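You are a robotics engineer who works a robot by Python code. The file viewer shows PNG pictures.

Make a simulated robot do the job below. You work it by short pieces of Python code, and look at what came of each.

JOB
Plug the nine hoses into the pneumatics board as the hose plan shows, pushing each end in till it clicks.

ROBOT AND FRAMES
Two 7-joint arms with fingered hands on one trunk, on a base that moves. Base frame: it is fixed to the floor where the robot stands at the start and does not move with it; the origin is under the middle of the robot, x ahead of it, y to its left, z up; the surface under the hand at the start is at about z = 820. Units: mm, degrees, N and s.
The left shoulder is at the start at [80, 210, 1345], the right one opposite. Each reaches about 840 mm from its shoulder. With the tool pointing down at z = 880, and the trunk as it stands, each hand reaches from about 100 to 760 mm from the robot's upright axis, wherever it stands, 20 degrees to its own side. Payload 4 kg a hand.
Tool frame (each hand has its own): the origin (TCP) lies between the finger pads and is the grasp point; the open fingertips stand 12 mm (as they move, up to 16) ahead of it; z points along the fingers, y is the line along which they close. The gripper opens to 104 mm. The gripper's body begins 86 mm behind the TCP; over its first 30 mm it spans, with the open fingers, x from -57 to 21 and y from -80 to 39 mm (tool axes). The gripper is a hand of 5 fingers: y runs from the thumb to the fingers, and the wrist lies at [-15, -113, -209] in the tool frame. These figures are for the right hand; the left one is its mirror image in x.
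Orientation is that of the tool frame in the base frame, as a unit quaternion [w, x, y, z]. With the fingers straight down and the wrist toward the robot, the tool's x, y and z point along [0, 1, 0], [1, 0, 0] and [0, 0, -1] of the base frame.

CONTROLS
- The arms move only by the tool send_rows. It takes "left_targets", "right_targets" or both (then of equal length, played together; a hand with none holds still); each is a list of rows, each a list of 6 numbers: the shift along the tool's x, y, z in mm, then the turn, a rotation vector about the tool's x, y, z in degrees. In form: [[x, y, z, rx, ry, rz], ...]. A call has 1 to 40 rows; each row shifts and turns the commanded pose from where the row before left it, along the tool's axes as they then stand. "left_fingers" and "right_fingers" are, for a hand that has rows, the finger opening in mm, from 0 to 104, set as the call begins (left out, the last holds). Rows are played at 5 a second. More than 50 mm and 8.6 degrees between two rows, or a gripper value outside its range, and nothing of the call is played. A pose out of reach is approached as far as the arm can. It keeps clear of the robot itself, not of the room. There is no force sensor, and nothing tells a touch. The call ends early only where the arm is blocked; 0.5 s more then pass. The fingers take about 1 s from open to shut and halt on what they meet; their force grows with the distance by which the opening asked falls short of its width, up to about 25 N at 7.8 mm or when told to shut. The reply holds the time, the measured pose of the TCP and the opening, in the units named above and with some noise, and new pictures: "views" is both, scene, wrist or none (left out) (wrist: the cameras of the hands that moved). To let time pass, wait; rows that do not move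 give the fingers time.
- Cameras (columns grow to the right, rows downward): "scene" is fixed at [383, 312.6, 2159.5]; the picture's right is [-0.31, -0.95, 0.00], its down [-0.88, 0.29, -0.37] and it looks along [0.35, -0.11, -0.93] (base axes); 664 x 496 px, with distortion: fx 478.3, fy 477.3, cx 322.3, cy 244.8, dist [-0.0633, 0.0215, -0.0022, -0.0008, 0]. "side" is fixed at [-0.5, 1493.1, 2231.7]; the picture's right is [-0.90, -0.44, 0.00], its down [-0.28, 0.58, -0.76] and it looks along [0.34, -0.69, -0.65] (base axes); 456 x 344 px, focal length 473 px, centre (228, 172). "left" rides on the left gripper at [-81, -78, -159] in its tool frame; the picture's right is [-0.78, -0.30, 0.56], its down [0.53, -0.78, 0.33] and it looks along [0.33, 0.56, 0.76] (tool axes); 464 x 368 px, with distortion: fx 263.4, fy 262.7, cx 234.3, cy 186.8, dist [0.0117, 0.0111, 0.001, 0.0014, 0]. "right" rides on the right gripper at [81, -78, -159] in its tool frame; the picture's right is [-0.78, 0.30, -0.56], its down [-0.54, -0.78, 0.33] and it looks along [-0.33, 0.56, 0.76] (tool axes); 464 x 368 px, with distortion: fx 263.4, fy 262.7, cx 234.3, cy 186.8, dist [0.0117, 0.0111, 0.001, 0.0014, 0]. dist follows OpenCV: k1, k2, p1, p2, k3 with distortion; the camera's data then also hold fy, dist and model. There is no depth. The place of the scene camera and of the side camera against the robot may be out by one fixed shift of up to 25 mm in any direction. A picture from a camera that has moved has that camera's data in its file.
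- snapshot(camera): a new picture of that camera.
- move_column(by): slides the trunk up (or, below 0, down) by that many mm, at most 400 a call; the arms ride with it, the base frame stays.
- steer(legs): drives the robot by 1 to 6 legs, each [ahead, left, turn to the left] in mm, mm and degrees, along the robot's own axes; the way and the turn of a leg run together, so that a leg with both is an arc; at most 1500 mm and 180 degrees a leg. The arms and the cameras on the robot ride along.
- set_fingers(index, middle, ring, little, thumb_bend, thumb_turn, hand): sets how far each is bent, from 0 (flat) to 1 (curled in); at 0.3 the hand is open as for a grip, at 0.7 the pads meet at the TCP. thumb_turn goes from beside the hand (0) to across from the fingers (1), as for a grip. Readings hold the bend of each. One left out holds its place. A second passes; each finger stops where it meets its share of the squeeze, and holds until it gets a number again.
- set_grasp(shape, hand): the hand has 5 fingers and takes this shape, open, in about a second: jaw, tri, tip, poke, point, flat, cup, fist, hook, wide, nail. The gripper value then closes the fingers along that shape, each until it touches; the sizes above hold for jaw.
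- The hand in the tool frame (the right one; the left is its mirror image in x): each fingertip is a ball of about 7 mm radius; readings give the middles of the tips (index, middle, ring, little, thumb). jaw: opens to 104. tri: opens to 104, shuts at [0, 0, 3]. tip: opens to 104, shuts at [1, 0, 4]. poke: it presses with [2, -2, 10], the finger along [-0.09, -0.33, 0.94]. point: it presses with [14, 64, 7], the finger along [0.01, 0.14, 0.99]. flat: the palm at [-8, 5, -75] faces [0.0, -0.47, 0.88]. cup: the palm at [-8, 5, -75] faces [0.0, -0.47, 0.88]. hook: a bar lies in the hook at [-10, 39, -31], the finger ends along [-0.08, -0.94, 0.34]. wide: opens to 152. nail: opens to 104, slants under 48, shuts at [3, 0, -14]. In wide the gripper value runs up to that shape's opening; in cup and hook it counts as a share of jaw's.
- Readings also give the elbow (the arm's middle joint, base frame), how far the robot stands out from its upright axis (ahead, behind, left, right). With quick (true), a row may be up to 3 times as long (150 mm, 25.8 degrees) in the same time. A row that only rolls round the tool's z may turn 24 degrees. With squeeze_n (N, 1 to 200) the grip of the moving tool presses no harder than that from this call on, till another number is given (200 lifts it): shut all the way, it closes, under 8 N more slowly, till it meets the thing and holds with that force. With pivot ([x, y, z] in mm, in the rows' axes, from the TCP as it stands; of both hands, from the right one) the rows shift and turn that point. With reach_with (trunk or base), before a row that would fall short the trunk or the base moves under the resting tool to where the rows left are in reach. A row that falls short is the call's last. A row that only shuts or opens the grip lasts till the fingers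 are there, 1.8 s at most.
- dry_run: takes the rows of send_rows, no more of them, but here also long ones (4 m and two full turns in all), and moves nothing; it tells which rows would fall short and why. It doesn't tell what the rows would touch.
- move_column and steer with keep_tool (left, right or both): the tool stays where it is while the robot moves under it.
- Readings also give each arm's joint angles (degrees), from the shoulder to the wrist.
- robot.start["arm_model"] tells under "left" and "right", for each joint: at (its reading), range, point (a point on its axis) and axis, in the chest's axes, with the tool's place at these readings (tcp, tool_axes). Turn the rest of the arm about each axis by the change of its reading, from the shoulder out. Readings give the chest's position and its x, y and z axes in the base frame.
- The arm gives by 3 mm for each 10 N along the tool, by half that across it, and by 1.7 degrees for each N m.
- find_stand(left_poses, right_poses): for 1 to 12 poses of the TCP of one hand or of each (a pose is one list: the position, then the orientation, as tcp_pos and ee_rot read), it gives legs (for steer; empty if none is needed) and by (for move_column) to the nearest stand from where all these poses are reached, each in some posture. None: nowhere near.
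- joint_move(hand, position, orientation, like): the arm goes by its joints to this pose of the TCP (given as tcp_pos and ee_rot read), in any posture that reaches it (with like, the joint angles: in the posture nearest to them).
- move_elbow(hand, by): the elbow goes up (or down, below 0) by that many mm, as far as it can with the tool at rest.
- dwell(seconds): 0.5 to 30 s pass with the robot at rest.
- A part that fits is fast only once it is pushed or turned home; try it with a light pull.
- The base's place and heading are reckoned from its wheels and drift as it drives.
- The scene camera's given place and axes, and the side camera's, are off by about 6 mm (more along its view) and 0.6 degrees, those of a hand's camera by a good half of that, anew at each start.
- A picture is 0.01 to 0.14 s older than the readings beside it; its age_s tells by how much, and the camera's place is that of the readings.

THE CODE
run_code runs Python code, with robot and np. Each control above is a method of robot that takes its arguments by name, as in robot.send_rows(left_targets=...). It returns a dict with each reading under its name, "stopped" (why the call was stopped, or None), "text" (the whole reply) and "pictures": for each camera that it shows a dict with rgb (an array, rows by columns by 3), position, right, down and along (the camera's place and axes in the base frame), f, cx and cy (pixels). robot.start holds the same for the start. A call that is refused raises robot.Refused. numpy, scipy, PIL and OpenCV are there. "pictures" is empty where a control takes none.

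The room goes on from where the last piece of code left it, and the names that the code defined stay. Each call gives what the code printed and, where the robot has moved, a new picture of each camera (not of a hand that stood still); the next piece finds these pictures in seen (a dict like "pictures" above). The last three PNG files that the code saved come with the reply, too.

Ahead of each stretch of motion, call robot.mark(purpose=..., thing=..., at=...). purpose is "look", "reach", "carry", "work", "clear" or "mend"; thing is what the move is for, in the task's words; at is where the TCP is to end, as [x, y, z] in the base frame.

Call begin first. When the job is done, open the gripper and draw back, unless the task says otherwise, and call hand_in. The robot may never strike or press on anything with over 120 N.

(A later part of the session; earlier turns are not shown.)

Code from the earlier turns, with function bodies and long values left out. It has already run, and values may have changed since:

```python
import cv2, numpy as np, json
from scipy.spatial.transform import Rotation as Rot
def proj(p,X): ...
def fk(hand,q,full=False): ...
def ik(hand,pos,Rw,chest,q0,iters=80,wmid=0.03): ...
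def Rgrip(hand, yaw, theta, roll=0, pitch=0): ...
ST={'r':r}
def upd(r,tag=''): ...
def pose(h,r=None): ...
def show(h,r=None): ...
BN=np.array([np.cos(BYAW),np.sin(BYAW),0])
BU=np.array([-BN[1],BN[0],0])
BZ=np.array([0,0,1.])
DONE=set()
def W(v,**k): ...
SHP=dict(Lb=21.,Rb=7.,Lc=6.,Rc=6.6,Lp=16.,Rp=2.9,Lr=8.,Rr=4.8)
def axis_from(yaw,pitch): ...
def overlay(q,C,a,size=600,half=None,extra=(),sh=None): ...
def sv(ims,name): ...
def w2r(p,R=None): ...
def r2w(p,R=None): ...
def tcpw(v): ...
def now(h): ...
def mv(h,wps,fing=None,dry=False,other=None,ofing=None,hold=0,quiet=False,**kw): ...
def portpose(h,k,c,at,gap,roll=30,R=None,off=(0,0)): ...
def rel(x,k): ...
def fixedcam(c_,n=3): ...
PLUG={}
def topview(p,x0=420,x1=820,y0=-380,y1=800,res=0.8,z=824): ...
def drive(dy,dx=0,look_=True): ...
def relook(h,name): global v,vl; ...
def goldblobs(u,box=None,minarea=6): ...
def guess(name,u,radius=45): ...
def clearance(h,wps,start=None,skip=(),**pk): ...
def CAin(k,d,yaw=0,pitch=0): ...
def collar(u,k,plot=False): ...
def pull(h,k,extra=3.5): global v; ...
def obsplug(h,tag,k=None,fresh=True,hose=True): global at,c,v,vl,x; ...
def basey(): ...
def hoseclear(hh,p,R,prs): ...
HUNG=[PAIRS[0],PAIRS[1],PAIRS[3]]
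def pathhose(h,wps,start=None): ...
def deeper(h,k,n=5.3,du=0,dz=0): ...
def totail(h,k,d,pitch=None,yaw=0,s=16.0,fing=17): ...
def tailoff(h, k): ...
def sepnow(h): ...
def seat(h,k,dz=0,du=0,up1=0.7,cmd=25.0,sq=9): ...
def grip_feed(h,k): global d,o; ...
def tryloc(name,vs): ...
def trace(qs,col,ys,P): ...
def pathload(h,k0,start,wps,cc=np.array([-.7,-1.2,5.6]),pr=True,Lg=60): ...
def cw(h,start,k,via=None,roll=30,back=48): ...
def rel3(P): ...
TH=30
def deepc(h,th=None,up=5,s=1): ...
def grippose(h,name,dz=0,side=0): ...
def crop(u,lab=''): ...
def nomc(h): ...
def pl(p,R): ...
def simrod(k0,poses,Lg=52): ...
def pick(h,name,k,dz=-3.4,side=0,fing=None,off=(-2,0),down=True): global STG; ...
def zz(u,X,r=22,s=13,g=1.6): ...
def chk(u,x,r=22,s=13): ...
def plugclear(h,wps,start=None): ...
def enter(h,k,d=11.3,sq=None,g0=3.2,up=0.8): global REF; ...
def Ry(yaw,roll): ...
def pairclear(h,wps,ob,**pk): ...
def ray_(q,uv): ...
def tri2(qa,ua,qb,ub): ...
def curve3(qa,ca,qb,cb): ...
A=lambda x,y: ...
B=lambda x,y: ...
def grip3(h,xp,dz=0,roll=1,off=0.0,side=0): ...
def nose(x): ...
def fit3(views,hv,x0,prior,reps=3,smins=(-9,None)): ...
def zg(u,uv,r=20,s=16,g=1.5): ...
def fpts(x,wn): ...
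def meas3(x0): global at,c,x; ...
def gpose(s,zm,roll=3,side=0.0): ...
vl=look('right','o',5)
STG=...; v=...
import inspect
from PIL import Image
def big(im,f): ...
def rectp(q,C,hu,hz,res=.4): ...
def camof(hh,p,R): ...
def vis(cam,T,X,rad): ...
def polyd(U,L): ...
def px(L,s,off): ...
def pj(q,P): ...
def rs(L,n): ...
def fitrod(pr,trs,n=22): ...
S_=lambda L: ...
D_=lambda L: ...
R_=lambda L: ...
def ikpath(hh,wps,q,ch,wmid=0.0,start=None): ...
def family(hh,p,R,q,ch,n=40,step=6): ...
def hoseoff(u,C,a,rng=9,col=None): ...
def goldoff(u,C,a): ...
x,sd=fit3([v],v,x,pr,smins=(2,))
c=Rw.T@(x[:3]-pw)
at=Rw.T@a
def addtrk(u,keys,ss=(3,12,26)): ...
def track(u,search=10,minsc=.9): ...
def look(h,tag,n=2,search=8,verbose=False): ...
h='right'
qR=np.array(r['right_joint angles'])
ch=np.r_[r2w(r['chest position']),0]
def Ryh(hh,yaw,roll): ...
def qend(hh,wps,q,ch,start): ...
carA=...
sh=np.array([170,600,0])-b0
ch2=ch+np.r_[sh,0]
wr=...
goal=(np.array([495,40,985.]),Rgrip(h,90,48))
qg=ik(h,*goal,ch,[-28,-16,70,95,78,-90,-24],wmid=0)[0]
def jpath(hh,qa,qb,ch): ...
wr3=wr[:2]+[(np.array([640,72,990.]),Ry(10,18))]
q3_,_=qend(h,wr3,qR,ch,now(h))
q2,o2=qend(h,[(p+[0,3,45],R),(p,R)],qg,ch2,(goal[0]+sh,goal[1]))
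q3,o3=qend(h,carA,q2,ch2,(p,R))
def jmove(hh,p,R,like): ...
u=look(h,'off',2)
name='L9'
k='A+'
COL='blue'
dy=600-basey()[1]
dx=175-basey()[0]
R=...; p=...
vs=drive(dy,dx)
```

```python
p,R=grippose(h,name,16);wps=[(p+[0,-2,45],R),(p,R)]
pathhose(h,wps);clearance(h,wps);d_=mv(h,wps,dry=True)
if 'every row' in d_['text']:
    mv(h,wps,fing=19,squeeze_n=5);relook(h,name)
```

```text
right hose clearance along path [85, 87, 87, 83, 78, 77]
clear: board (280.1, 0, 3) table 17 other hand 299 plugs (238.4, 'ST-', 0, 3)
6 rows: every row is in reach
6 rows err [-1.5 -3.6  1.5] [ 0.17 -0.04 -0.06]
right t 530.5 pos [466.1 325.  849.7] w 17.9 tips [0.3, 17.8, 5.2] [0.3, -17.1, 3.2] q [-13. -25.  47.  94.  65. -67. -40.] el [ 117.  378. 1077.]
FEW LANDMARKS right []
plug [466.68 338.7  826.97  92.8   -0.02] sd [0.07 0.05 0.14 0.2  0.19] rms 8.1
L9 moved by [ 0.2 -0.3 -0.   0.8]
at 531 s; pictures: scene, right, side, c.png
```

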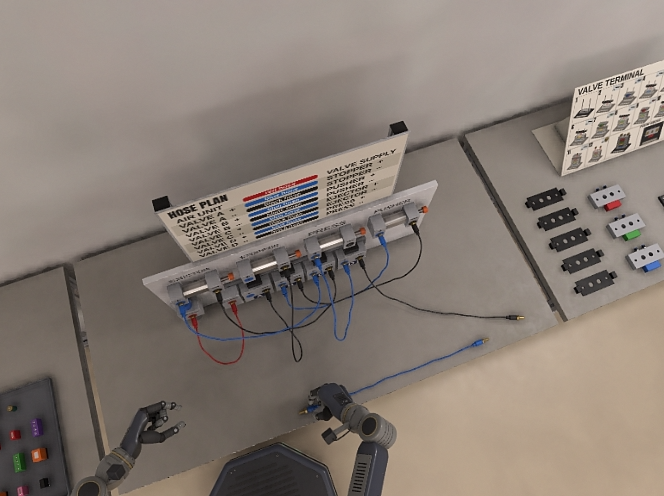

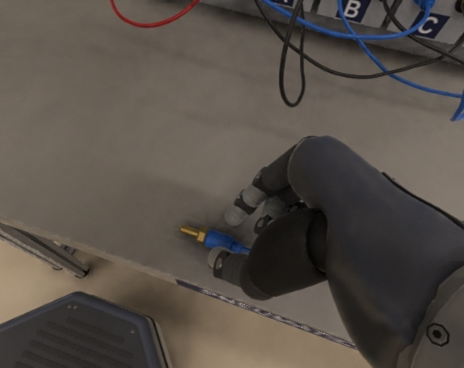

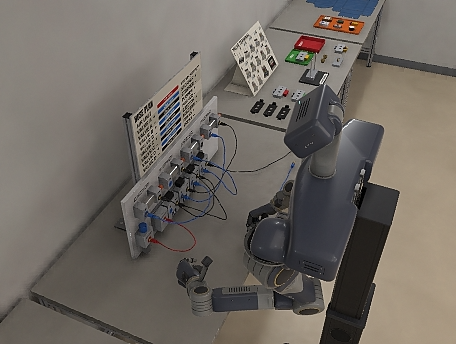

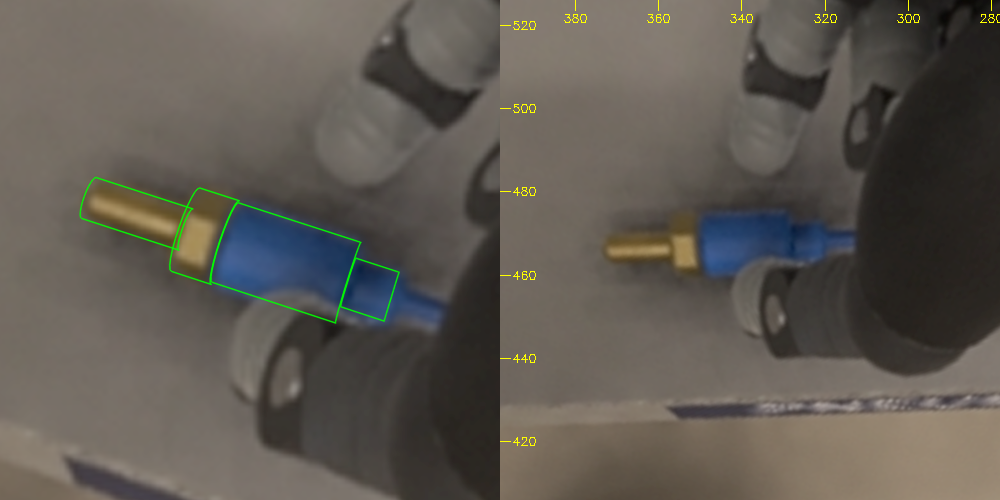

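```python
ok=pick(h,name,k,dz=-3.4,side=0,off=(1,4))
```

```text
4 rows err [ 3.1 -0.7  3. ] [ 0.18 -0.39 -0.25]
right t 531.9 pos [471.1 327.4 831.8] w 18.1 tips [1.8, 14.9, 4.0] [0.3, -17.1, 3.2] q [-14. -23.  46.  90.  65. -65. -43.] el [ 120.  379. 1073.]
tilt x1e4: 5  side -3 [176.7, 604.2, 1343.0]
FEW LANDMARKS right []
tcp [3.6 1.  3.9] z 832.7
plug [468.65 339.24 827.11  93.22  -0.02] sd [0.07 0.04 0.14 0.17 0.19] rms 8.1
in hand [ 1.1 -2.2  7.2] theta 30.1 yaw -0.5 below tips 3.1 ahead 1.8 side -1.1 sep 32.0
height 832.3 touch 5.0
right t 533.1 pos [470.6 328.7 832.1] w 10.6 tips [0.8, 12.3, 4.1] [0.1, -11.9, 3.1] q [-14. -23.  46.  90.  65. -65. -43.] el [ 120.  379. 1073.]
[0.65, 0.96, 0.98, 0.99, 0.66, 1.0]
tilt x1e4: 2  side -4 [177.1, 604.4, 1342.9]
3 rows err [-1.   0.7 -4.6] [-0.02  0.47  0.13]
right t 534.2 pos [470.8 333.4 842.5] w 9.6 tips [0.8, 12.3, 4.1] [0.2, -13.2, 2.6] q [-13. -24.  45.  93.  64. -66. -40.] el [ 116.  377. 1077.]
FEW LANDMARKS right []
plug [468.06 343.64 838.26  93.72  -0.36] sd [0.12 0.06 0.28 0.28 0.35] rms 6.9
in hand [ 1.5 -0.3  6.2] theta 30.3 yaw -1.0 below tips 1.9 ahead 2.3 side 0.1 sep 25.5
at 534 s; pictures: scene, right, side, c.png, a.png
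```

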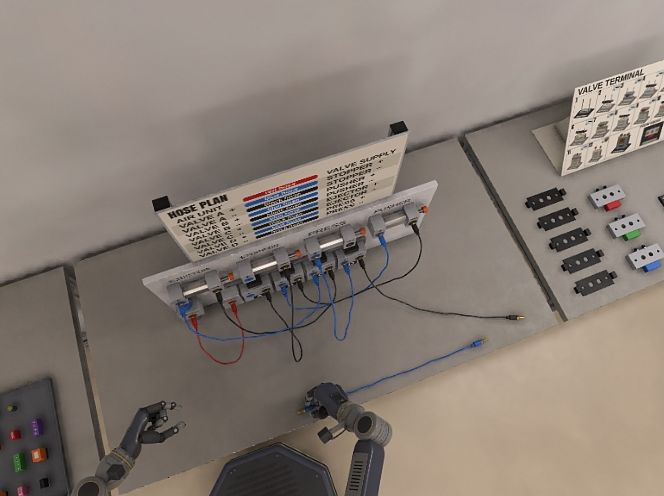

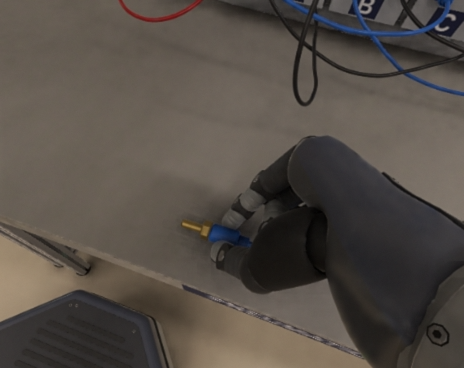

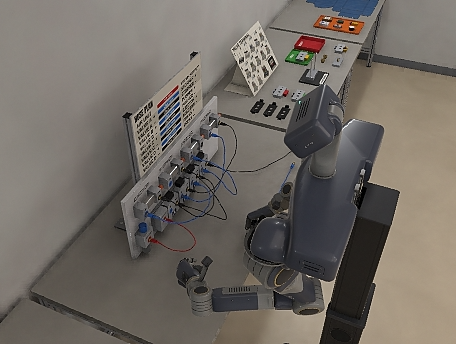

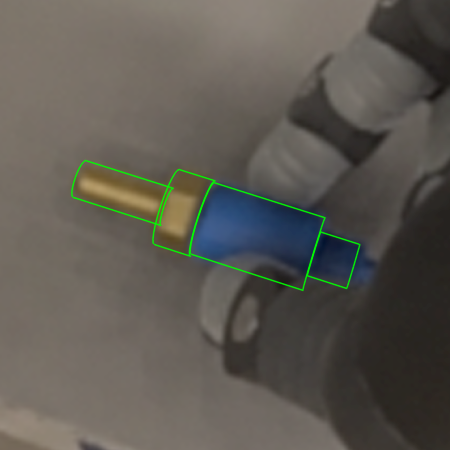

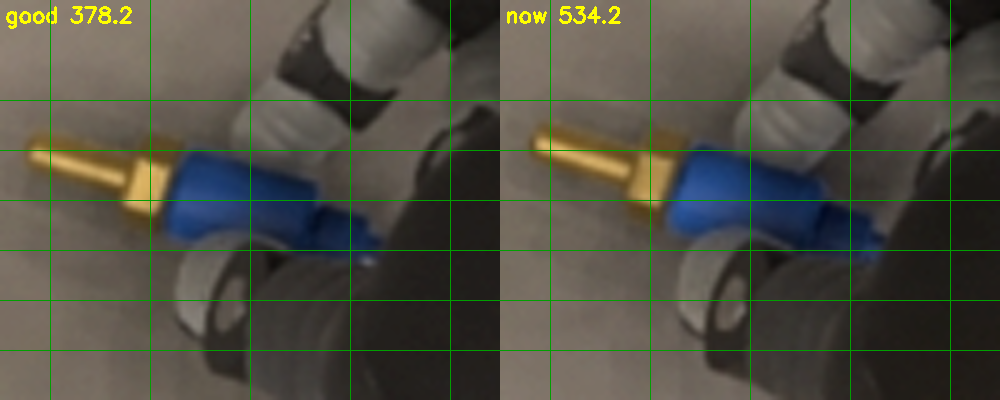

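```python
pe,Re=portpose(h,k,c,at,5.5,roll=16);print(pe)
wps1=[(np.array([478,390,853.]),Ry(90,3)),(np.array([503,445,874.]),Ry(80,8)),(np.array([552,450,915.]),Ry(55,14)),(np.array([608,412,955.]),Ry(26,17))]
wps2=[(np.array([680,394,968.]),Ry(7,18)),(pe-BN*24+BZ*38-BU*6,Re),(pe-BN*7+BZ*10-BU*1,Re),(pe,Re)]
w=wps1+wps2
r=ST['r'];qR=np.array(r['right_joint angles']);ch=np.r_[r2w(r['chest position']),0]
pathhose(h,w);plugclear(h,w);d_=mv(h,w,dry=True);print([o_[0][0] for o_ in ikpath(h,w,qR,ch)]);clearance(h,w)
for p,R in w[2:]: print(p.round(),hoseclear(h,p,R,HUNG))
```

```text
[753.33067042 403.17628071 910.29378744]
right hose clearance along path [68, 66, 59, 57, 55, 54, 55, 55, 53, 48, 40, 33, 25, 13, 19, 2, 3]
plug-hose clearance [121, 119, 125, 124, 106, 91, 78, 71, 70, 54, 37, 19, 16, 21, 31, 35, 36]
17 rows: every row is in reach
[-13, -12, -10, -7, -4, -2, 0, 1, 2, 3, 4, 3, 3, 1, -1, -2, -2]
clear: board (32.5, 16, 4) table 13 other hand 168 plugs (19.2, 'A-', 16, 1)
[552. 450. 915.] [(55, 'A-', 9), (93, 'AIR', 0), (100, 'C+', 2)]
[608. 412. 955.] [(39, 'A-', 11), (58, 'C+', 0), (61, 'C-', 0)]
[680. 394. 968.] [(15, 'C-', 4), (20, 'A-', 3), (32, 'C+', 4)]
[730. 396. 948.] [(19, 'A-', 9), (22, 'C-', 13), (31, 'C+', 13)]
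[746. 402. 920.] [(1, 'C-', 14), (7, 'C+', 14), (27, 'A-', 0)]
[753. 403. 910.] [(3, 'C-', 14), (8, 'C+', 14), (18, 'A-', 10)]
at 534 s; pictures: scene, side
```

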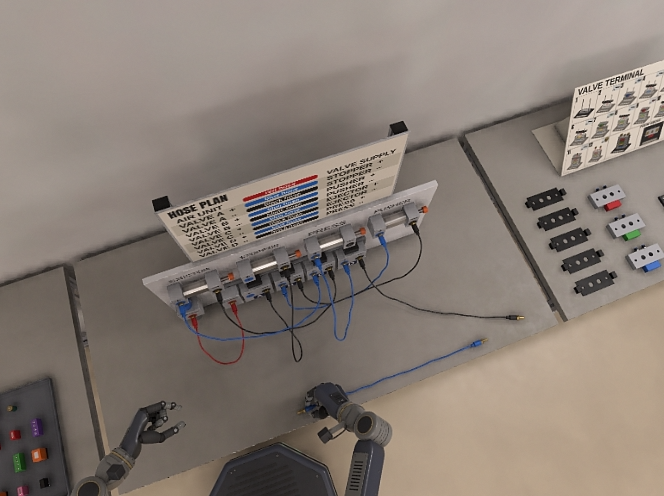

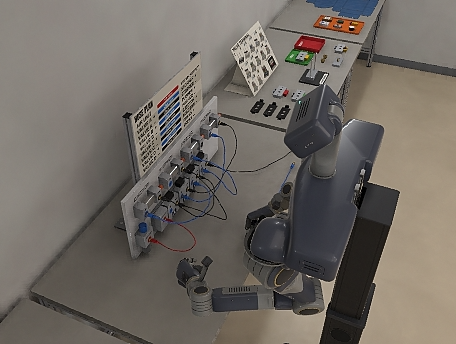

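```python
robot.mark(purpose='carry',thing='blue hose end to VALVE A +',at=[float(t) for t in w2r(pe)])
mv(h,wps1,vmm=26,vdeg=7,squeeze_n=8)
obsplug(h,'mid');STG.append(v);print('sep',sepnow(h));sv([crop(w_) for w_ in STG],'a.png')
```

```text
15 rows err [ 1.4  1.  -0.5] [-0.09  0.23  0.06]
right t 537.7 pos [612.8 401.7 954.5] w 9.8 tips [0.8, 12.3, 4.1] [0.3, -12.6, 3.2] q [  8.  -6. -11. 113. -13. -76.  82.] el [ 201.  398. 1049.]
body only: yaw 23.5 pitch 1.2 | hose line: score 0.41 offset 0.1 slope -0.08
in hand [ 1.6 -0.3  5.6] theta 28.6 yaw -0.1 below tips 1.2 ahead 1.8 side -0.1 sep 24.9 sd [0.1 0.  0.2 0.2 0.4]
sep 24.921276050796433
at 538 s; pictures: scene, right, side, c.png, a.png
```

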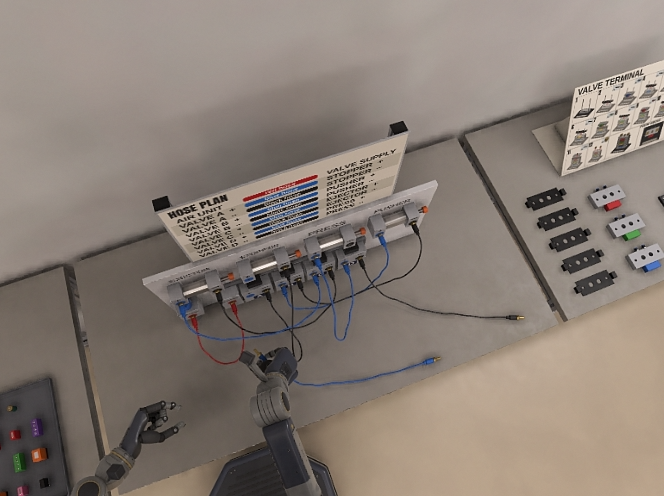

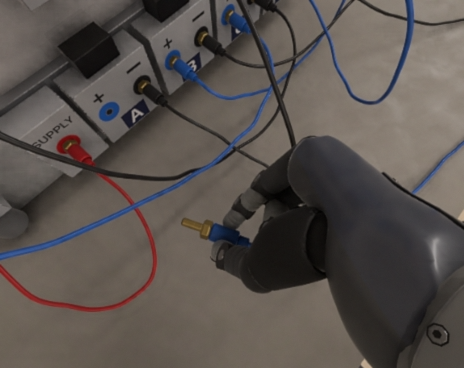

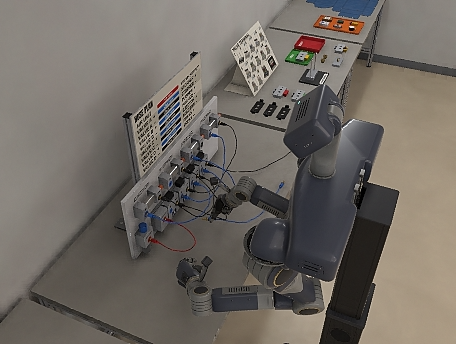

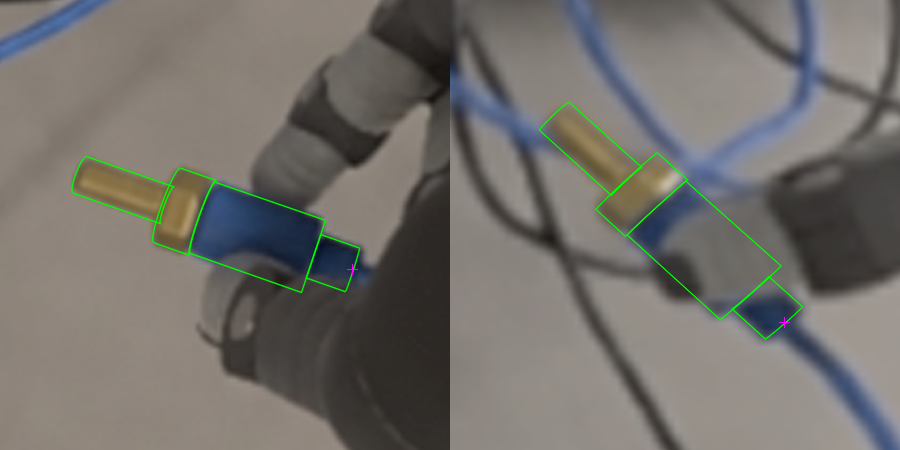

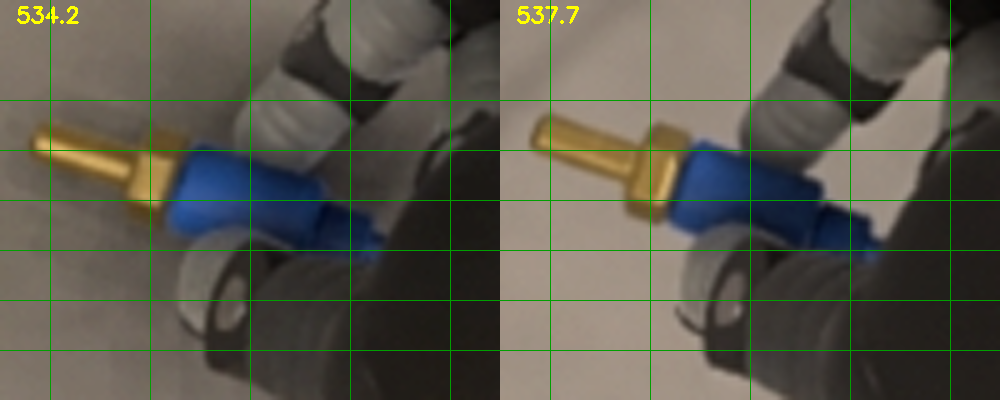

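```python
pe,Re=portpose(h,k,c,at,5.5,roll=16)
wps2=[(np.array([680,395,968.]),Ry(8,18)),(pe-BN*22+BZ*38-BU*5,Re),(pe-BN*6+BZ*11-BU*1,Re),(pe,Re)]
pathhose(h,wps2);plugclear(h,wps2);d_=mv(h,wps2,dry=True)
if 'every row' in d_['text']:
    mv(h,wps2,vmm=20,vdeg=6,squeeze_n=8)
    obsplug(h,'pre',k);STG.append(v);print('sep',sepnow(h),list(v['obs']));sv([crop(w_) for w_ in STG[-3:]],'a.png')
```

```text
right hose clearance along path [36, 30, 22, 14, 20, 5, 4]
plug-hose clearance [29, 15, 18, 22, 33, 36, 36]
7 rows: every row is in reach
11 rows err [ 0.2  0.2 -0.2] [ 0.54 -0.15 -0.07]
right t 540.2 pos [756.7 386.4 909.7] w 9.8 tips [0.8, 12.3, 4.1] [0.3, -12.6, 3.2] q [  0.  23. -13.  74. -22. -78. 116.] el [ 353.  388. 1061.]
body only: yaw 0.7 pitch -2.6 | hose line: score 0.42 offset -1.5 slope 0.00
in hand [ 1.7 -0.4  4.9] theta 30.8 yaw 0.1 below tips 0.5 ahead 1.6 side -0.3 sep 24.9 sd [0.1 0.1 0.3 0.2 0.6]
A+ tip: depth -6.7 left 0.8 up -0.5 | yaw 0.6 pitch -2.1
sep 24.921276050796433 ['A+', 'ST+', 'mSUP', 'mA+', 'mB+', 'mB-', 'lA']
at 540 s; pictures: scene, right, side, c.png, a.png
```

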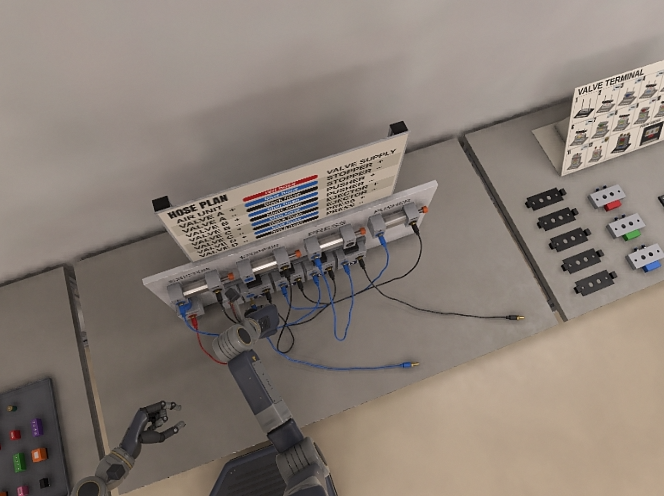

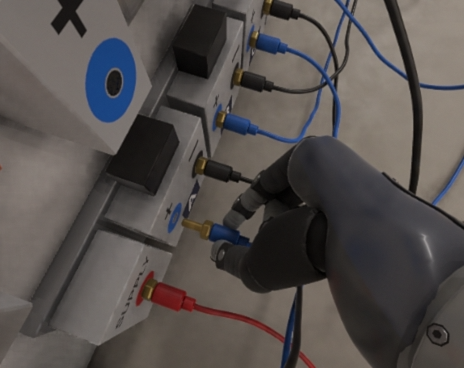

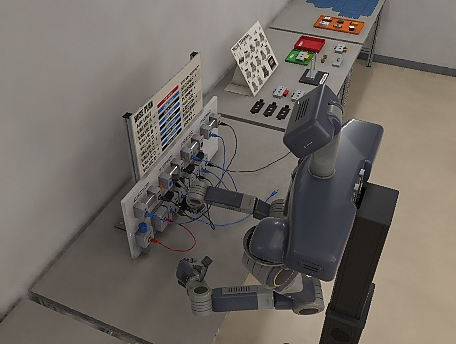

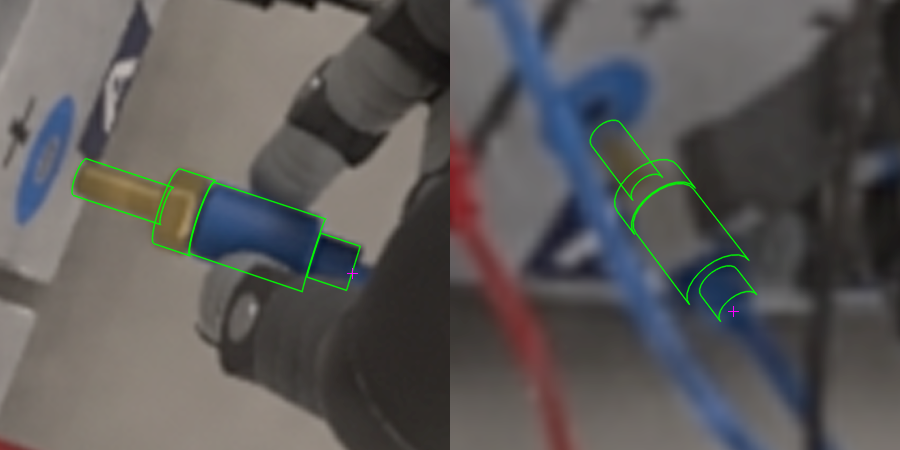

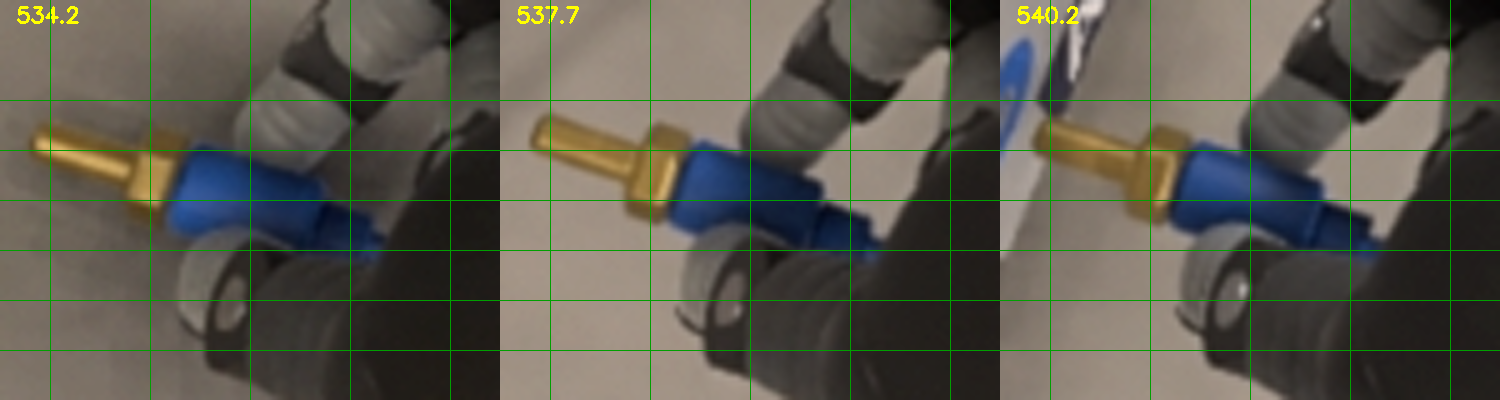

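```python
def refit(k):
    global x,c,at
    T,e,b=hoseoff(vl,x[:3],axis_from(*x[3:]),4);G,eg,tg=goldoff(vl,x[:3],axis_from(*x[3:]));print('hose',np.round(b,2),'stem %.2f'%tg)
    pw,Rw=tcpw(v);m=pw+Rw@(v['tips'][0]+v['tips'][4])/2;sg=1 if h=='right' else -1;dn=Rw@np.array([-sg*np.sin(np.radians(TH)),0,np.cos(np.radians(TH))])
    pr=lambda x:np.array([(x[:3]-17.3*axis_from(*x[3:5])-T)@e/.3,(x[:3]+24*axis_from(*x[3:5])-G)@eg/.3])
    x,sd=fit3([v],v,x,pr,smins=(2 if COL=='black' else None,));a=axis_from(*x[3:]);c=Rw.T@(x[:3]-pw);at=Rw.T@a;rel(x,k);print(c.round(1),at.round(3),'below %.1f'%((x[:3]-m)@dn))
    sv([overlay(W(u),x[:3],a,450,extra=[T,G]) for u in(v,vl)],'c.png')
xk,ck,atk=x.copy(),c.copy(),at.copy()
refit(k)
q=W(vl);uv=proj(q,x[:3])[0];x0_,y0_=int(uv[0])-30,int(uv[1])-30
im=cv2.resize(np.clip(255*(vl['rgb'][y0_:y0_+70,x0_:x0_+70]/255.)**.7*1.3,0,255).astype(np.uint8),None,fx=12,fy=12,interpolation=cv2.INTER_LANCZOS4).copy()
a=axis_from(*x[3:])
for s_ in (33,17,10,-10,-17.3,-25,-35,-45):
    u_=(proj(q,x[:3]+a*s_)[0]-[x0_,y0_]+.5)*12-.5;cv2.circle(im,tuple(int(t) for t in u_),3,(0,255,0),-1)
Image.fromarray(im).save('a.png')
```

```text
hose [ 0.42 -0.96  0.02] stem 0.42
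A+ tip: depth -6.5 left 0.8 up -0.8 | yaw 0.7 pitch -1.5
[ 1.5 -0.2  5.5] [ 0.863 -0.004  0.504] below 1.1
at 540 s; pictures: c.png, a.png
```

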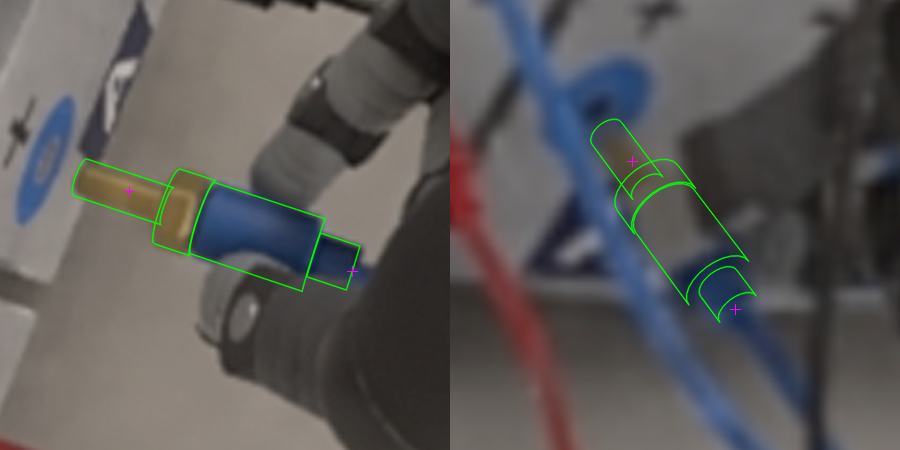

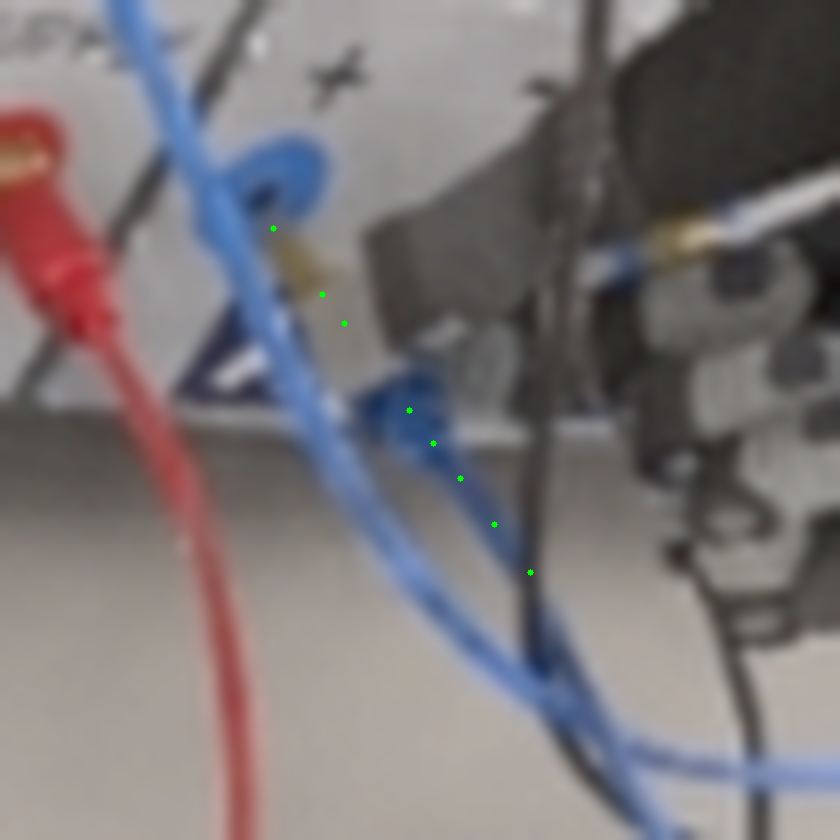

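```python
addtrk(v,['SUP','A-','B+','B-'])
d=enter(h,k,9.3);print(v['tips'][[0,4]],list(v['obs']))
STG.append(v);sv([crop(w_) for w_ in STG[-2:]],'a.png')
```

```text
5 rows err [-2.2 -2.9  1.1] [ 0.05  0.03 -0.02]
A+ depth 5.3 | tips behind centre 0.3 left -2.3 up 1.7 sep 24.0 tilt x1e4: 8  side 1 [176.9, 605.2, 1343.7]
  hose line score 0.39 -> tail up 3.0 (pitch -3.8) slope 0.00
[[  0.8  12.3   4.1]
 [ -0.7 -11.6   3.3]] ['ST+', 'mSUP', 'mA+', 'mB+', 'mB-', 'lA']
at 542 s; pictures: scene, right, side, b.png, a.png
```

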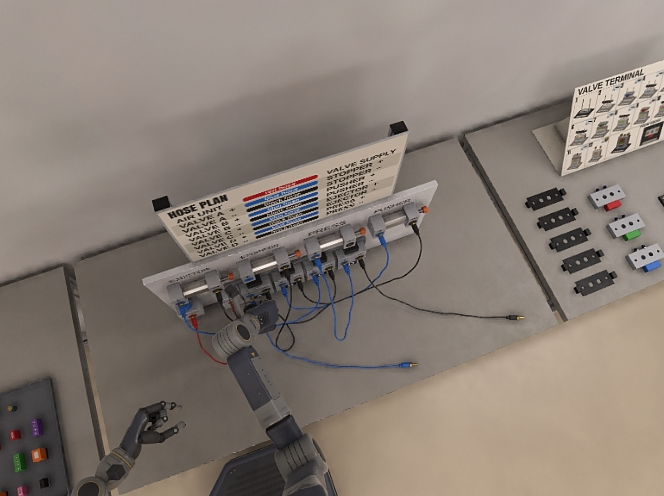

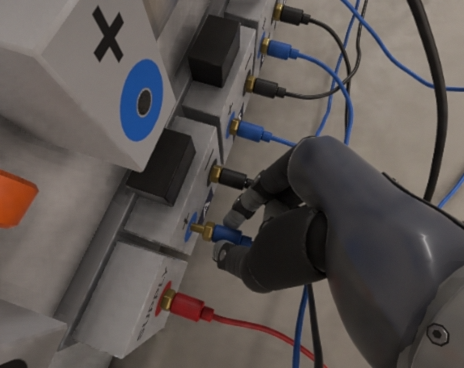

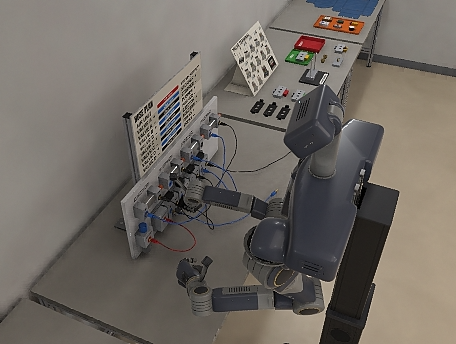

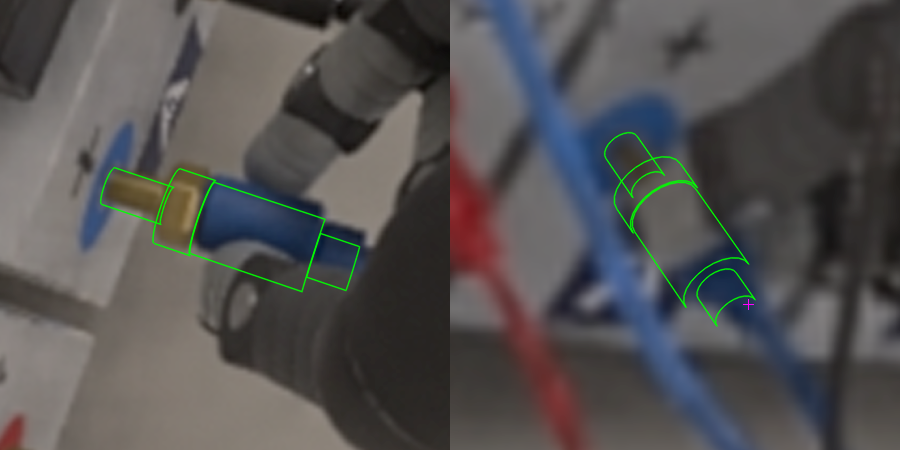

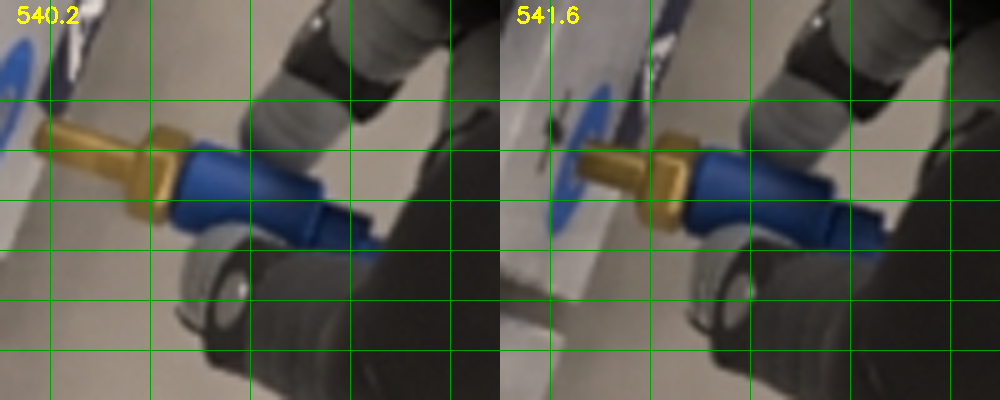

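```python
addtrk(v,['SUP','A-','B+','B-'])
d=deeper(h,k,3.0,2.1,0.1);print(list(v['obs']),v['tips'][[0,4]])
```

```text
2 rows err [ 1.7 -0.9 -1.3] [-0.05  0.13 -0.21]
A+ depth 9.1 | tips behind centre 0.2 left -0.7 up 1.5 sep 23.7 tilt x1e4: 6  side 1 [177.3, 605.1, 1343.7]
  hose line score 0.37 -> tail up 0.9 (pitch -1.3) slope 0.00
['ST+', 'mSUP', 'mA+', 'mB+', 'mB-', 'lA'] [[  0.8  12.3   4.1]
 [  0.1 -11.4   3.6]]
at 542 s; pictures: scene, right, side, a.png
```

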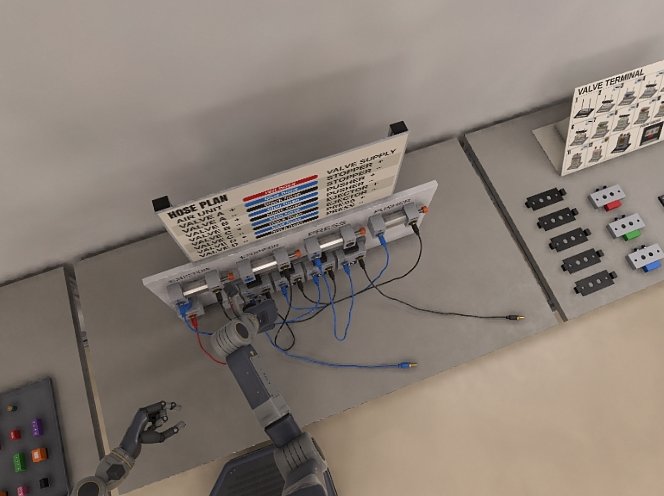

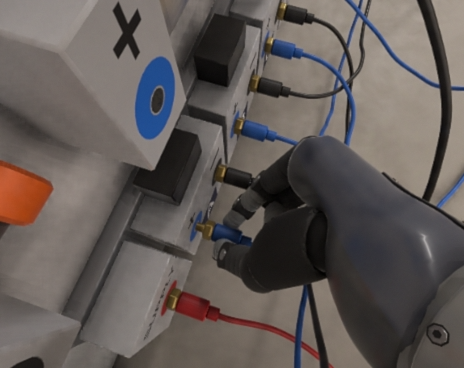

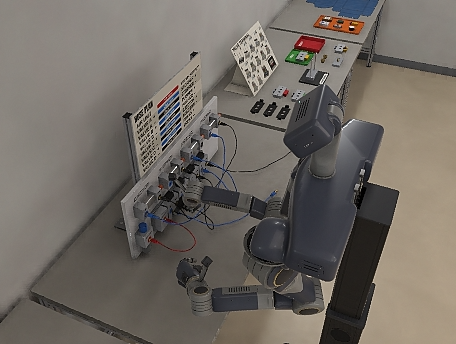

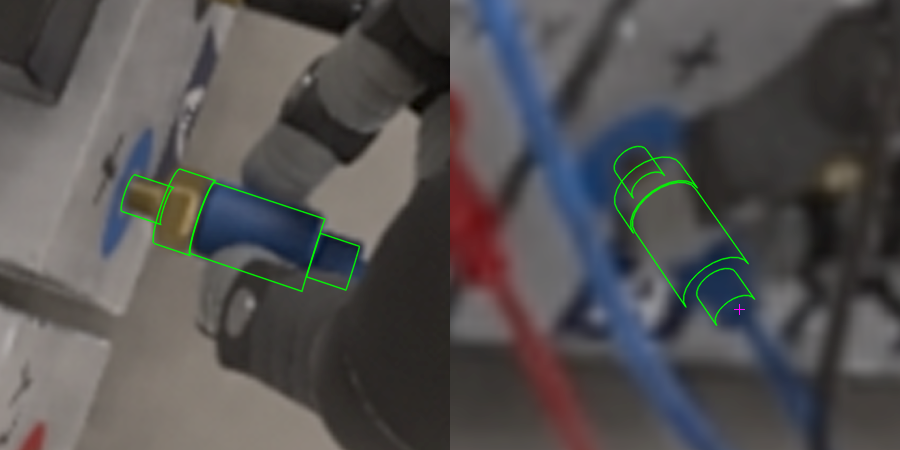

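```python
d=totail(h,k,d,0.3,0.7)
```

```text
A+ depth 9.4 yaw 0.5 pitch -0.8 (scores 0.61 0.41) | tips behind 16.4 left -0.2 up -0.9 -> off pinch plane -0.8 sep 32.1 | vs axis left -0.5 up -0.3 tilt x1e4: 2  side 0 [178.6, 604.8, 1343.8]
at 544 s; pictures: scene, right, side, a.png
```

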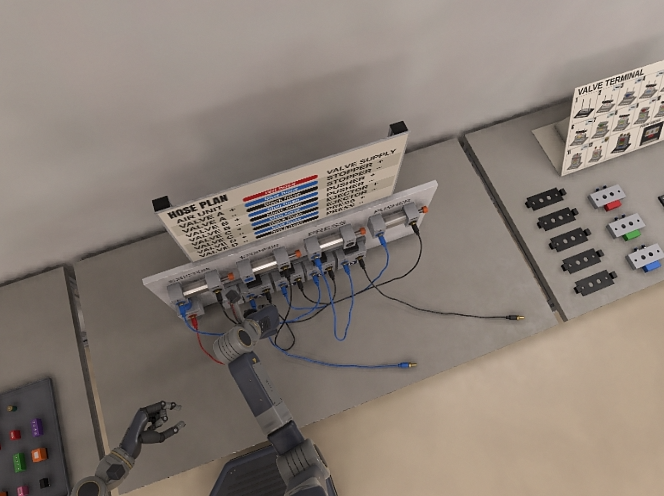

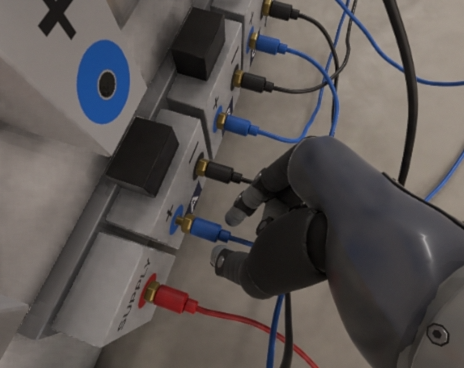

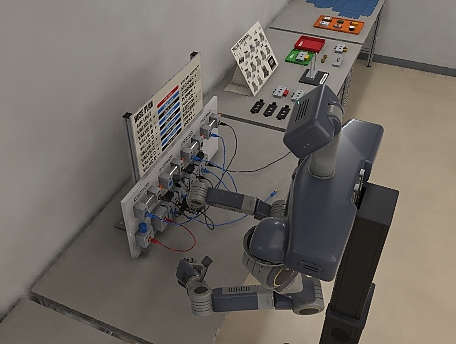

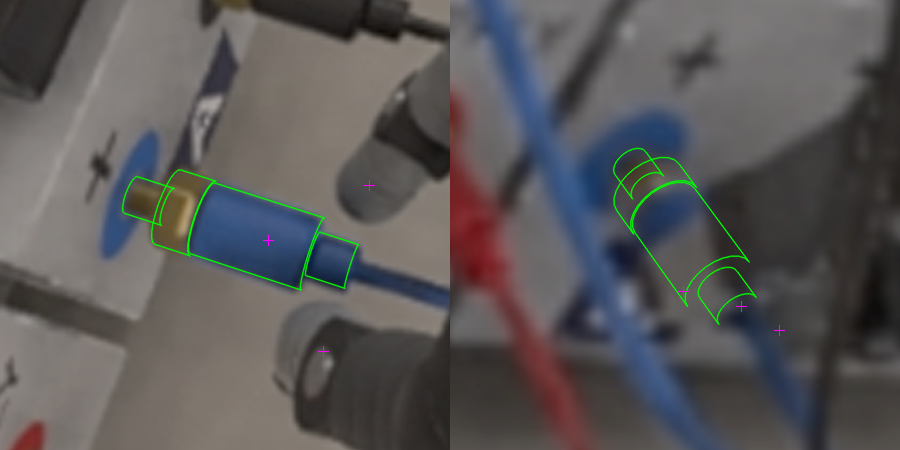

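```python
ok=grip_feed(h,k)
```

```text
fix [0.8 0.1 0.9]
1 rows err [ 0.2 -0.9  0.7] [-0.02  0.03 -0.28]
A+ depth 9.4 | tips behind centre 16.1 left -0.3 up 1.0 sep 18.9 tilt x1e4: 6  side 1 [176.8, 603.0, 1343.7]
  hose line score 0.32 -> tail up 1.0 (pitch -1.4) slope -0.08
  tail off axis: left 0.1 up 1.0 (scores 0.60 0.31)
use [-0.1  0.3]
1 rows err [-0.5 -1.1  0.7] [-0.05  0.21 -0.26]
A+ depth 9.6 | tips behind centre 14.8 left -0.9 up 1.0 sep 17.2 tilt x1e4: 12  side 2 [177.3, 603.3, 1343.5]
  hose line score 0.35 -> tail up 0.1 (pitch -0.1) slope -0.10
  tail off axis: left 0.4 up 0.2 (scores 0.61 0.35)
at 546 s; pictures: scene, right, side, a.png
```

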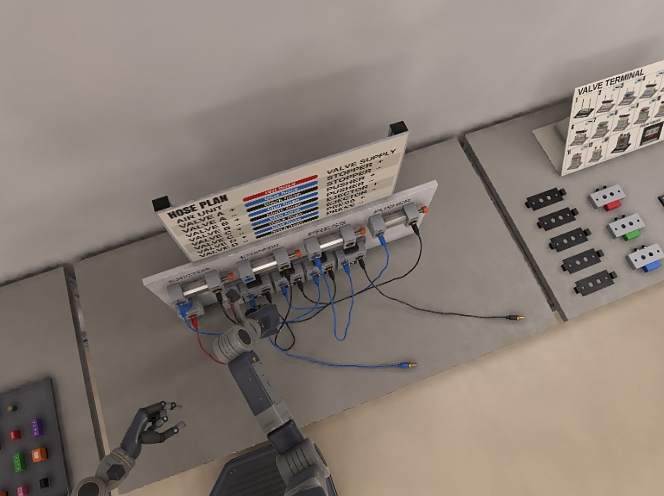

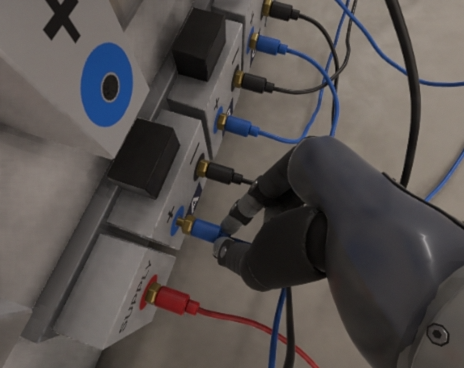

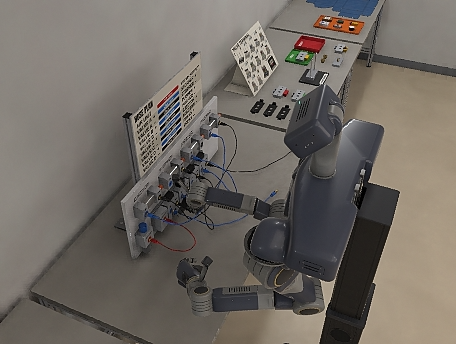

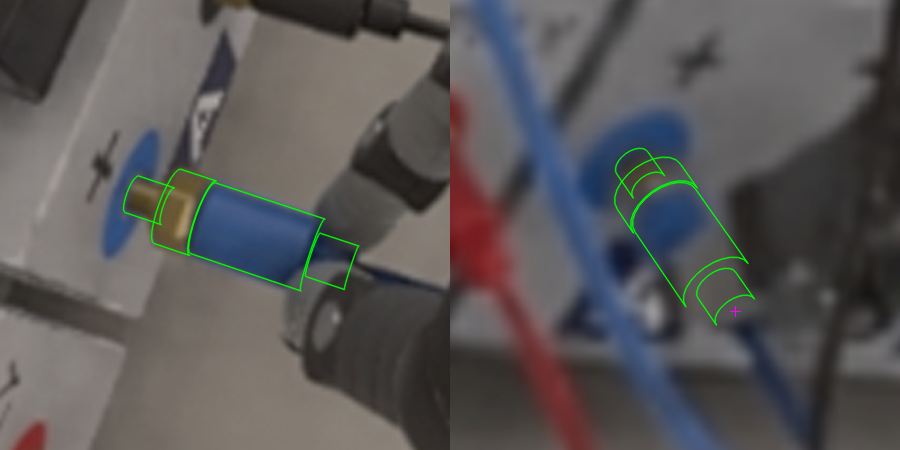

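```python
d=seat(h,k,-0.4,0.3,up1=0.5);o=tailoff(h,k);print(list(v['obs']))
```

```text
push 12.1 lateral [-0.   0.3 -0.4]
A+ depth 15.4 | tips behind centre 14.2 left -1.6 up 1.4 sep 18.8 tilt x1e4: 30  side 4 [175.0, 603.1, 1344.0]
  hose line score 0.30 -> tail up 1.0 (pitch -1.6) slope -0.10
  tail off axis: left -0.8 up 0.4 (scores 0.61 0.31)
['ST+', 'mSUP', 'mA+', 'mB+', 'mB-', 'mC+', 'lA']
at 548 s; pictures: scene, right, side, a.png
```

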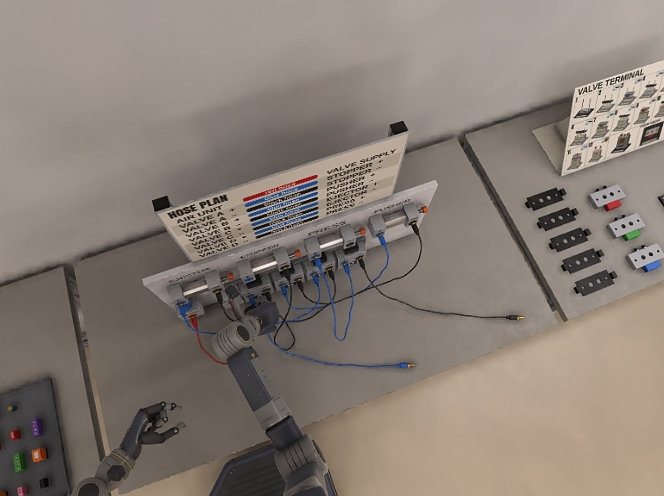

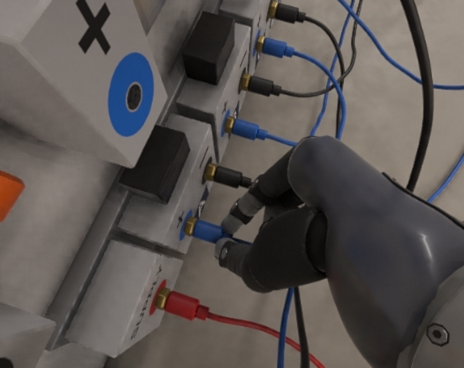

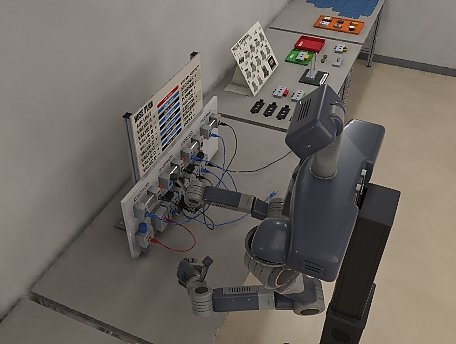

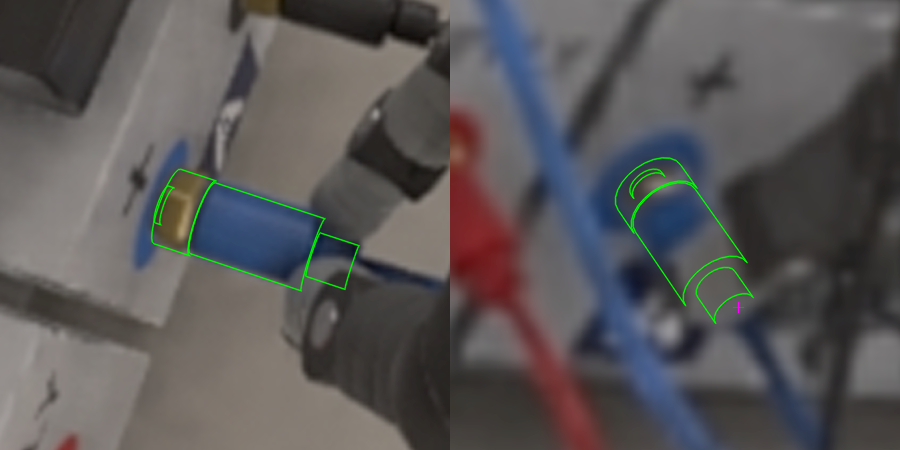

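```python
d=pull(h,k,3);print(len(DONE))
qs=fixedcam('scene');qd=fixedcam('side')
Image.fromarray(topview(qs,420,840,-380,520,.6)).save('b.png')
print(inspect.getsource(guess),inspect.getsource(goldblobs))
```

```text
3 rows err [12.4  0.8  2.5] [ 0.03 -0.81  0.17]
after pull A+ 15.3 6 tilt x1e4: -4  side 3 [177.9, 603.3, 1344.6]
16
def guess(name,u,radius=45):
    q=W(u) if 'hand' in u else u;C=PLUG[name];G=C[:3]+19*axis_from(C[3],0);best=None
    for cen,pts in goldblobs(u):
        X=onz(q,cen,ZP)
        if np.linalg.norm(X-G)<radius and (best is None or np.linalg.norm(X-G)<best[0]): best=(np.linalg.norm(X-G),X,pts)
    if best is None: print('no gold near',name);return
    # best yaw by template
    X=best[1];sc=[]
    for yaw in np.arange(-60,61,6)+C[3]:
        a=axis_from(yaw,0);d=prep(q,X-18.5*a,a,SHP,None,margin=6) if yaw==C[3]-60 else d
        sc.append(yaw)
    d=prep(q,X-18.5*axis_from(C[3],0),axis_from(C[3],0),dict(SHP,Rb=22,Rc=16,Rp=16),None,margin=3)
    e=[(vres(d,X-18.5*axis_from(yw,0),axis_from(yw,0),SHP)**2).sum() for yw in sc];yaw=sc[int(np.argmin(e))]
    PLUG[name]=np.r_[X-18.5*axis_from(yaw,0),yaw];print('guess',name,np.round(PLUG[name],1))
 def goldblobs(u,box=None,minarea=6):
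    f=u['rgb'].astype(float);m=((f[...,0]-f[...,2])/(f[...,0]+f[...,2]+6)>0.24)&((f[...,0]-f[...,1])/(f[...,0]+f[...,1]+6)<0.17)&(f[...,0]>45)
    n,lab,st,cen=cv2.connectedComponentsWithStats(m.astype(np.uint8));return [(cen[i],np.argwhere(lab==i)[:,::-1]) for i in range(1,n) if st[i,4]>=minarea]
at 549 s; pictures: scene, right, side, a.png, b.png
```

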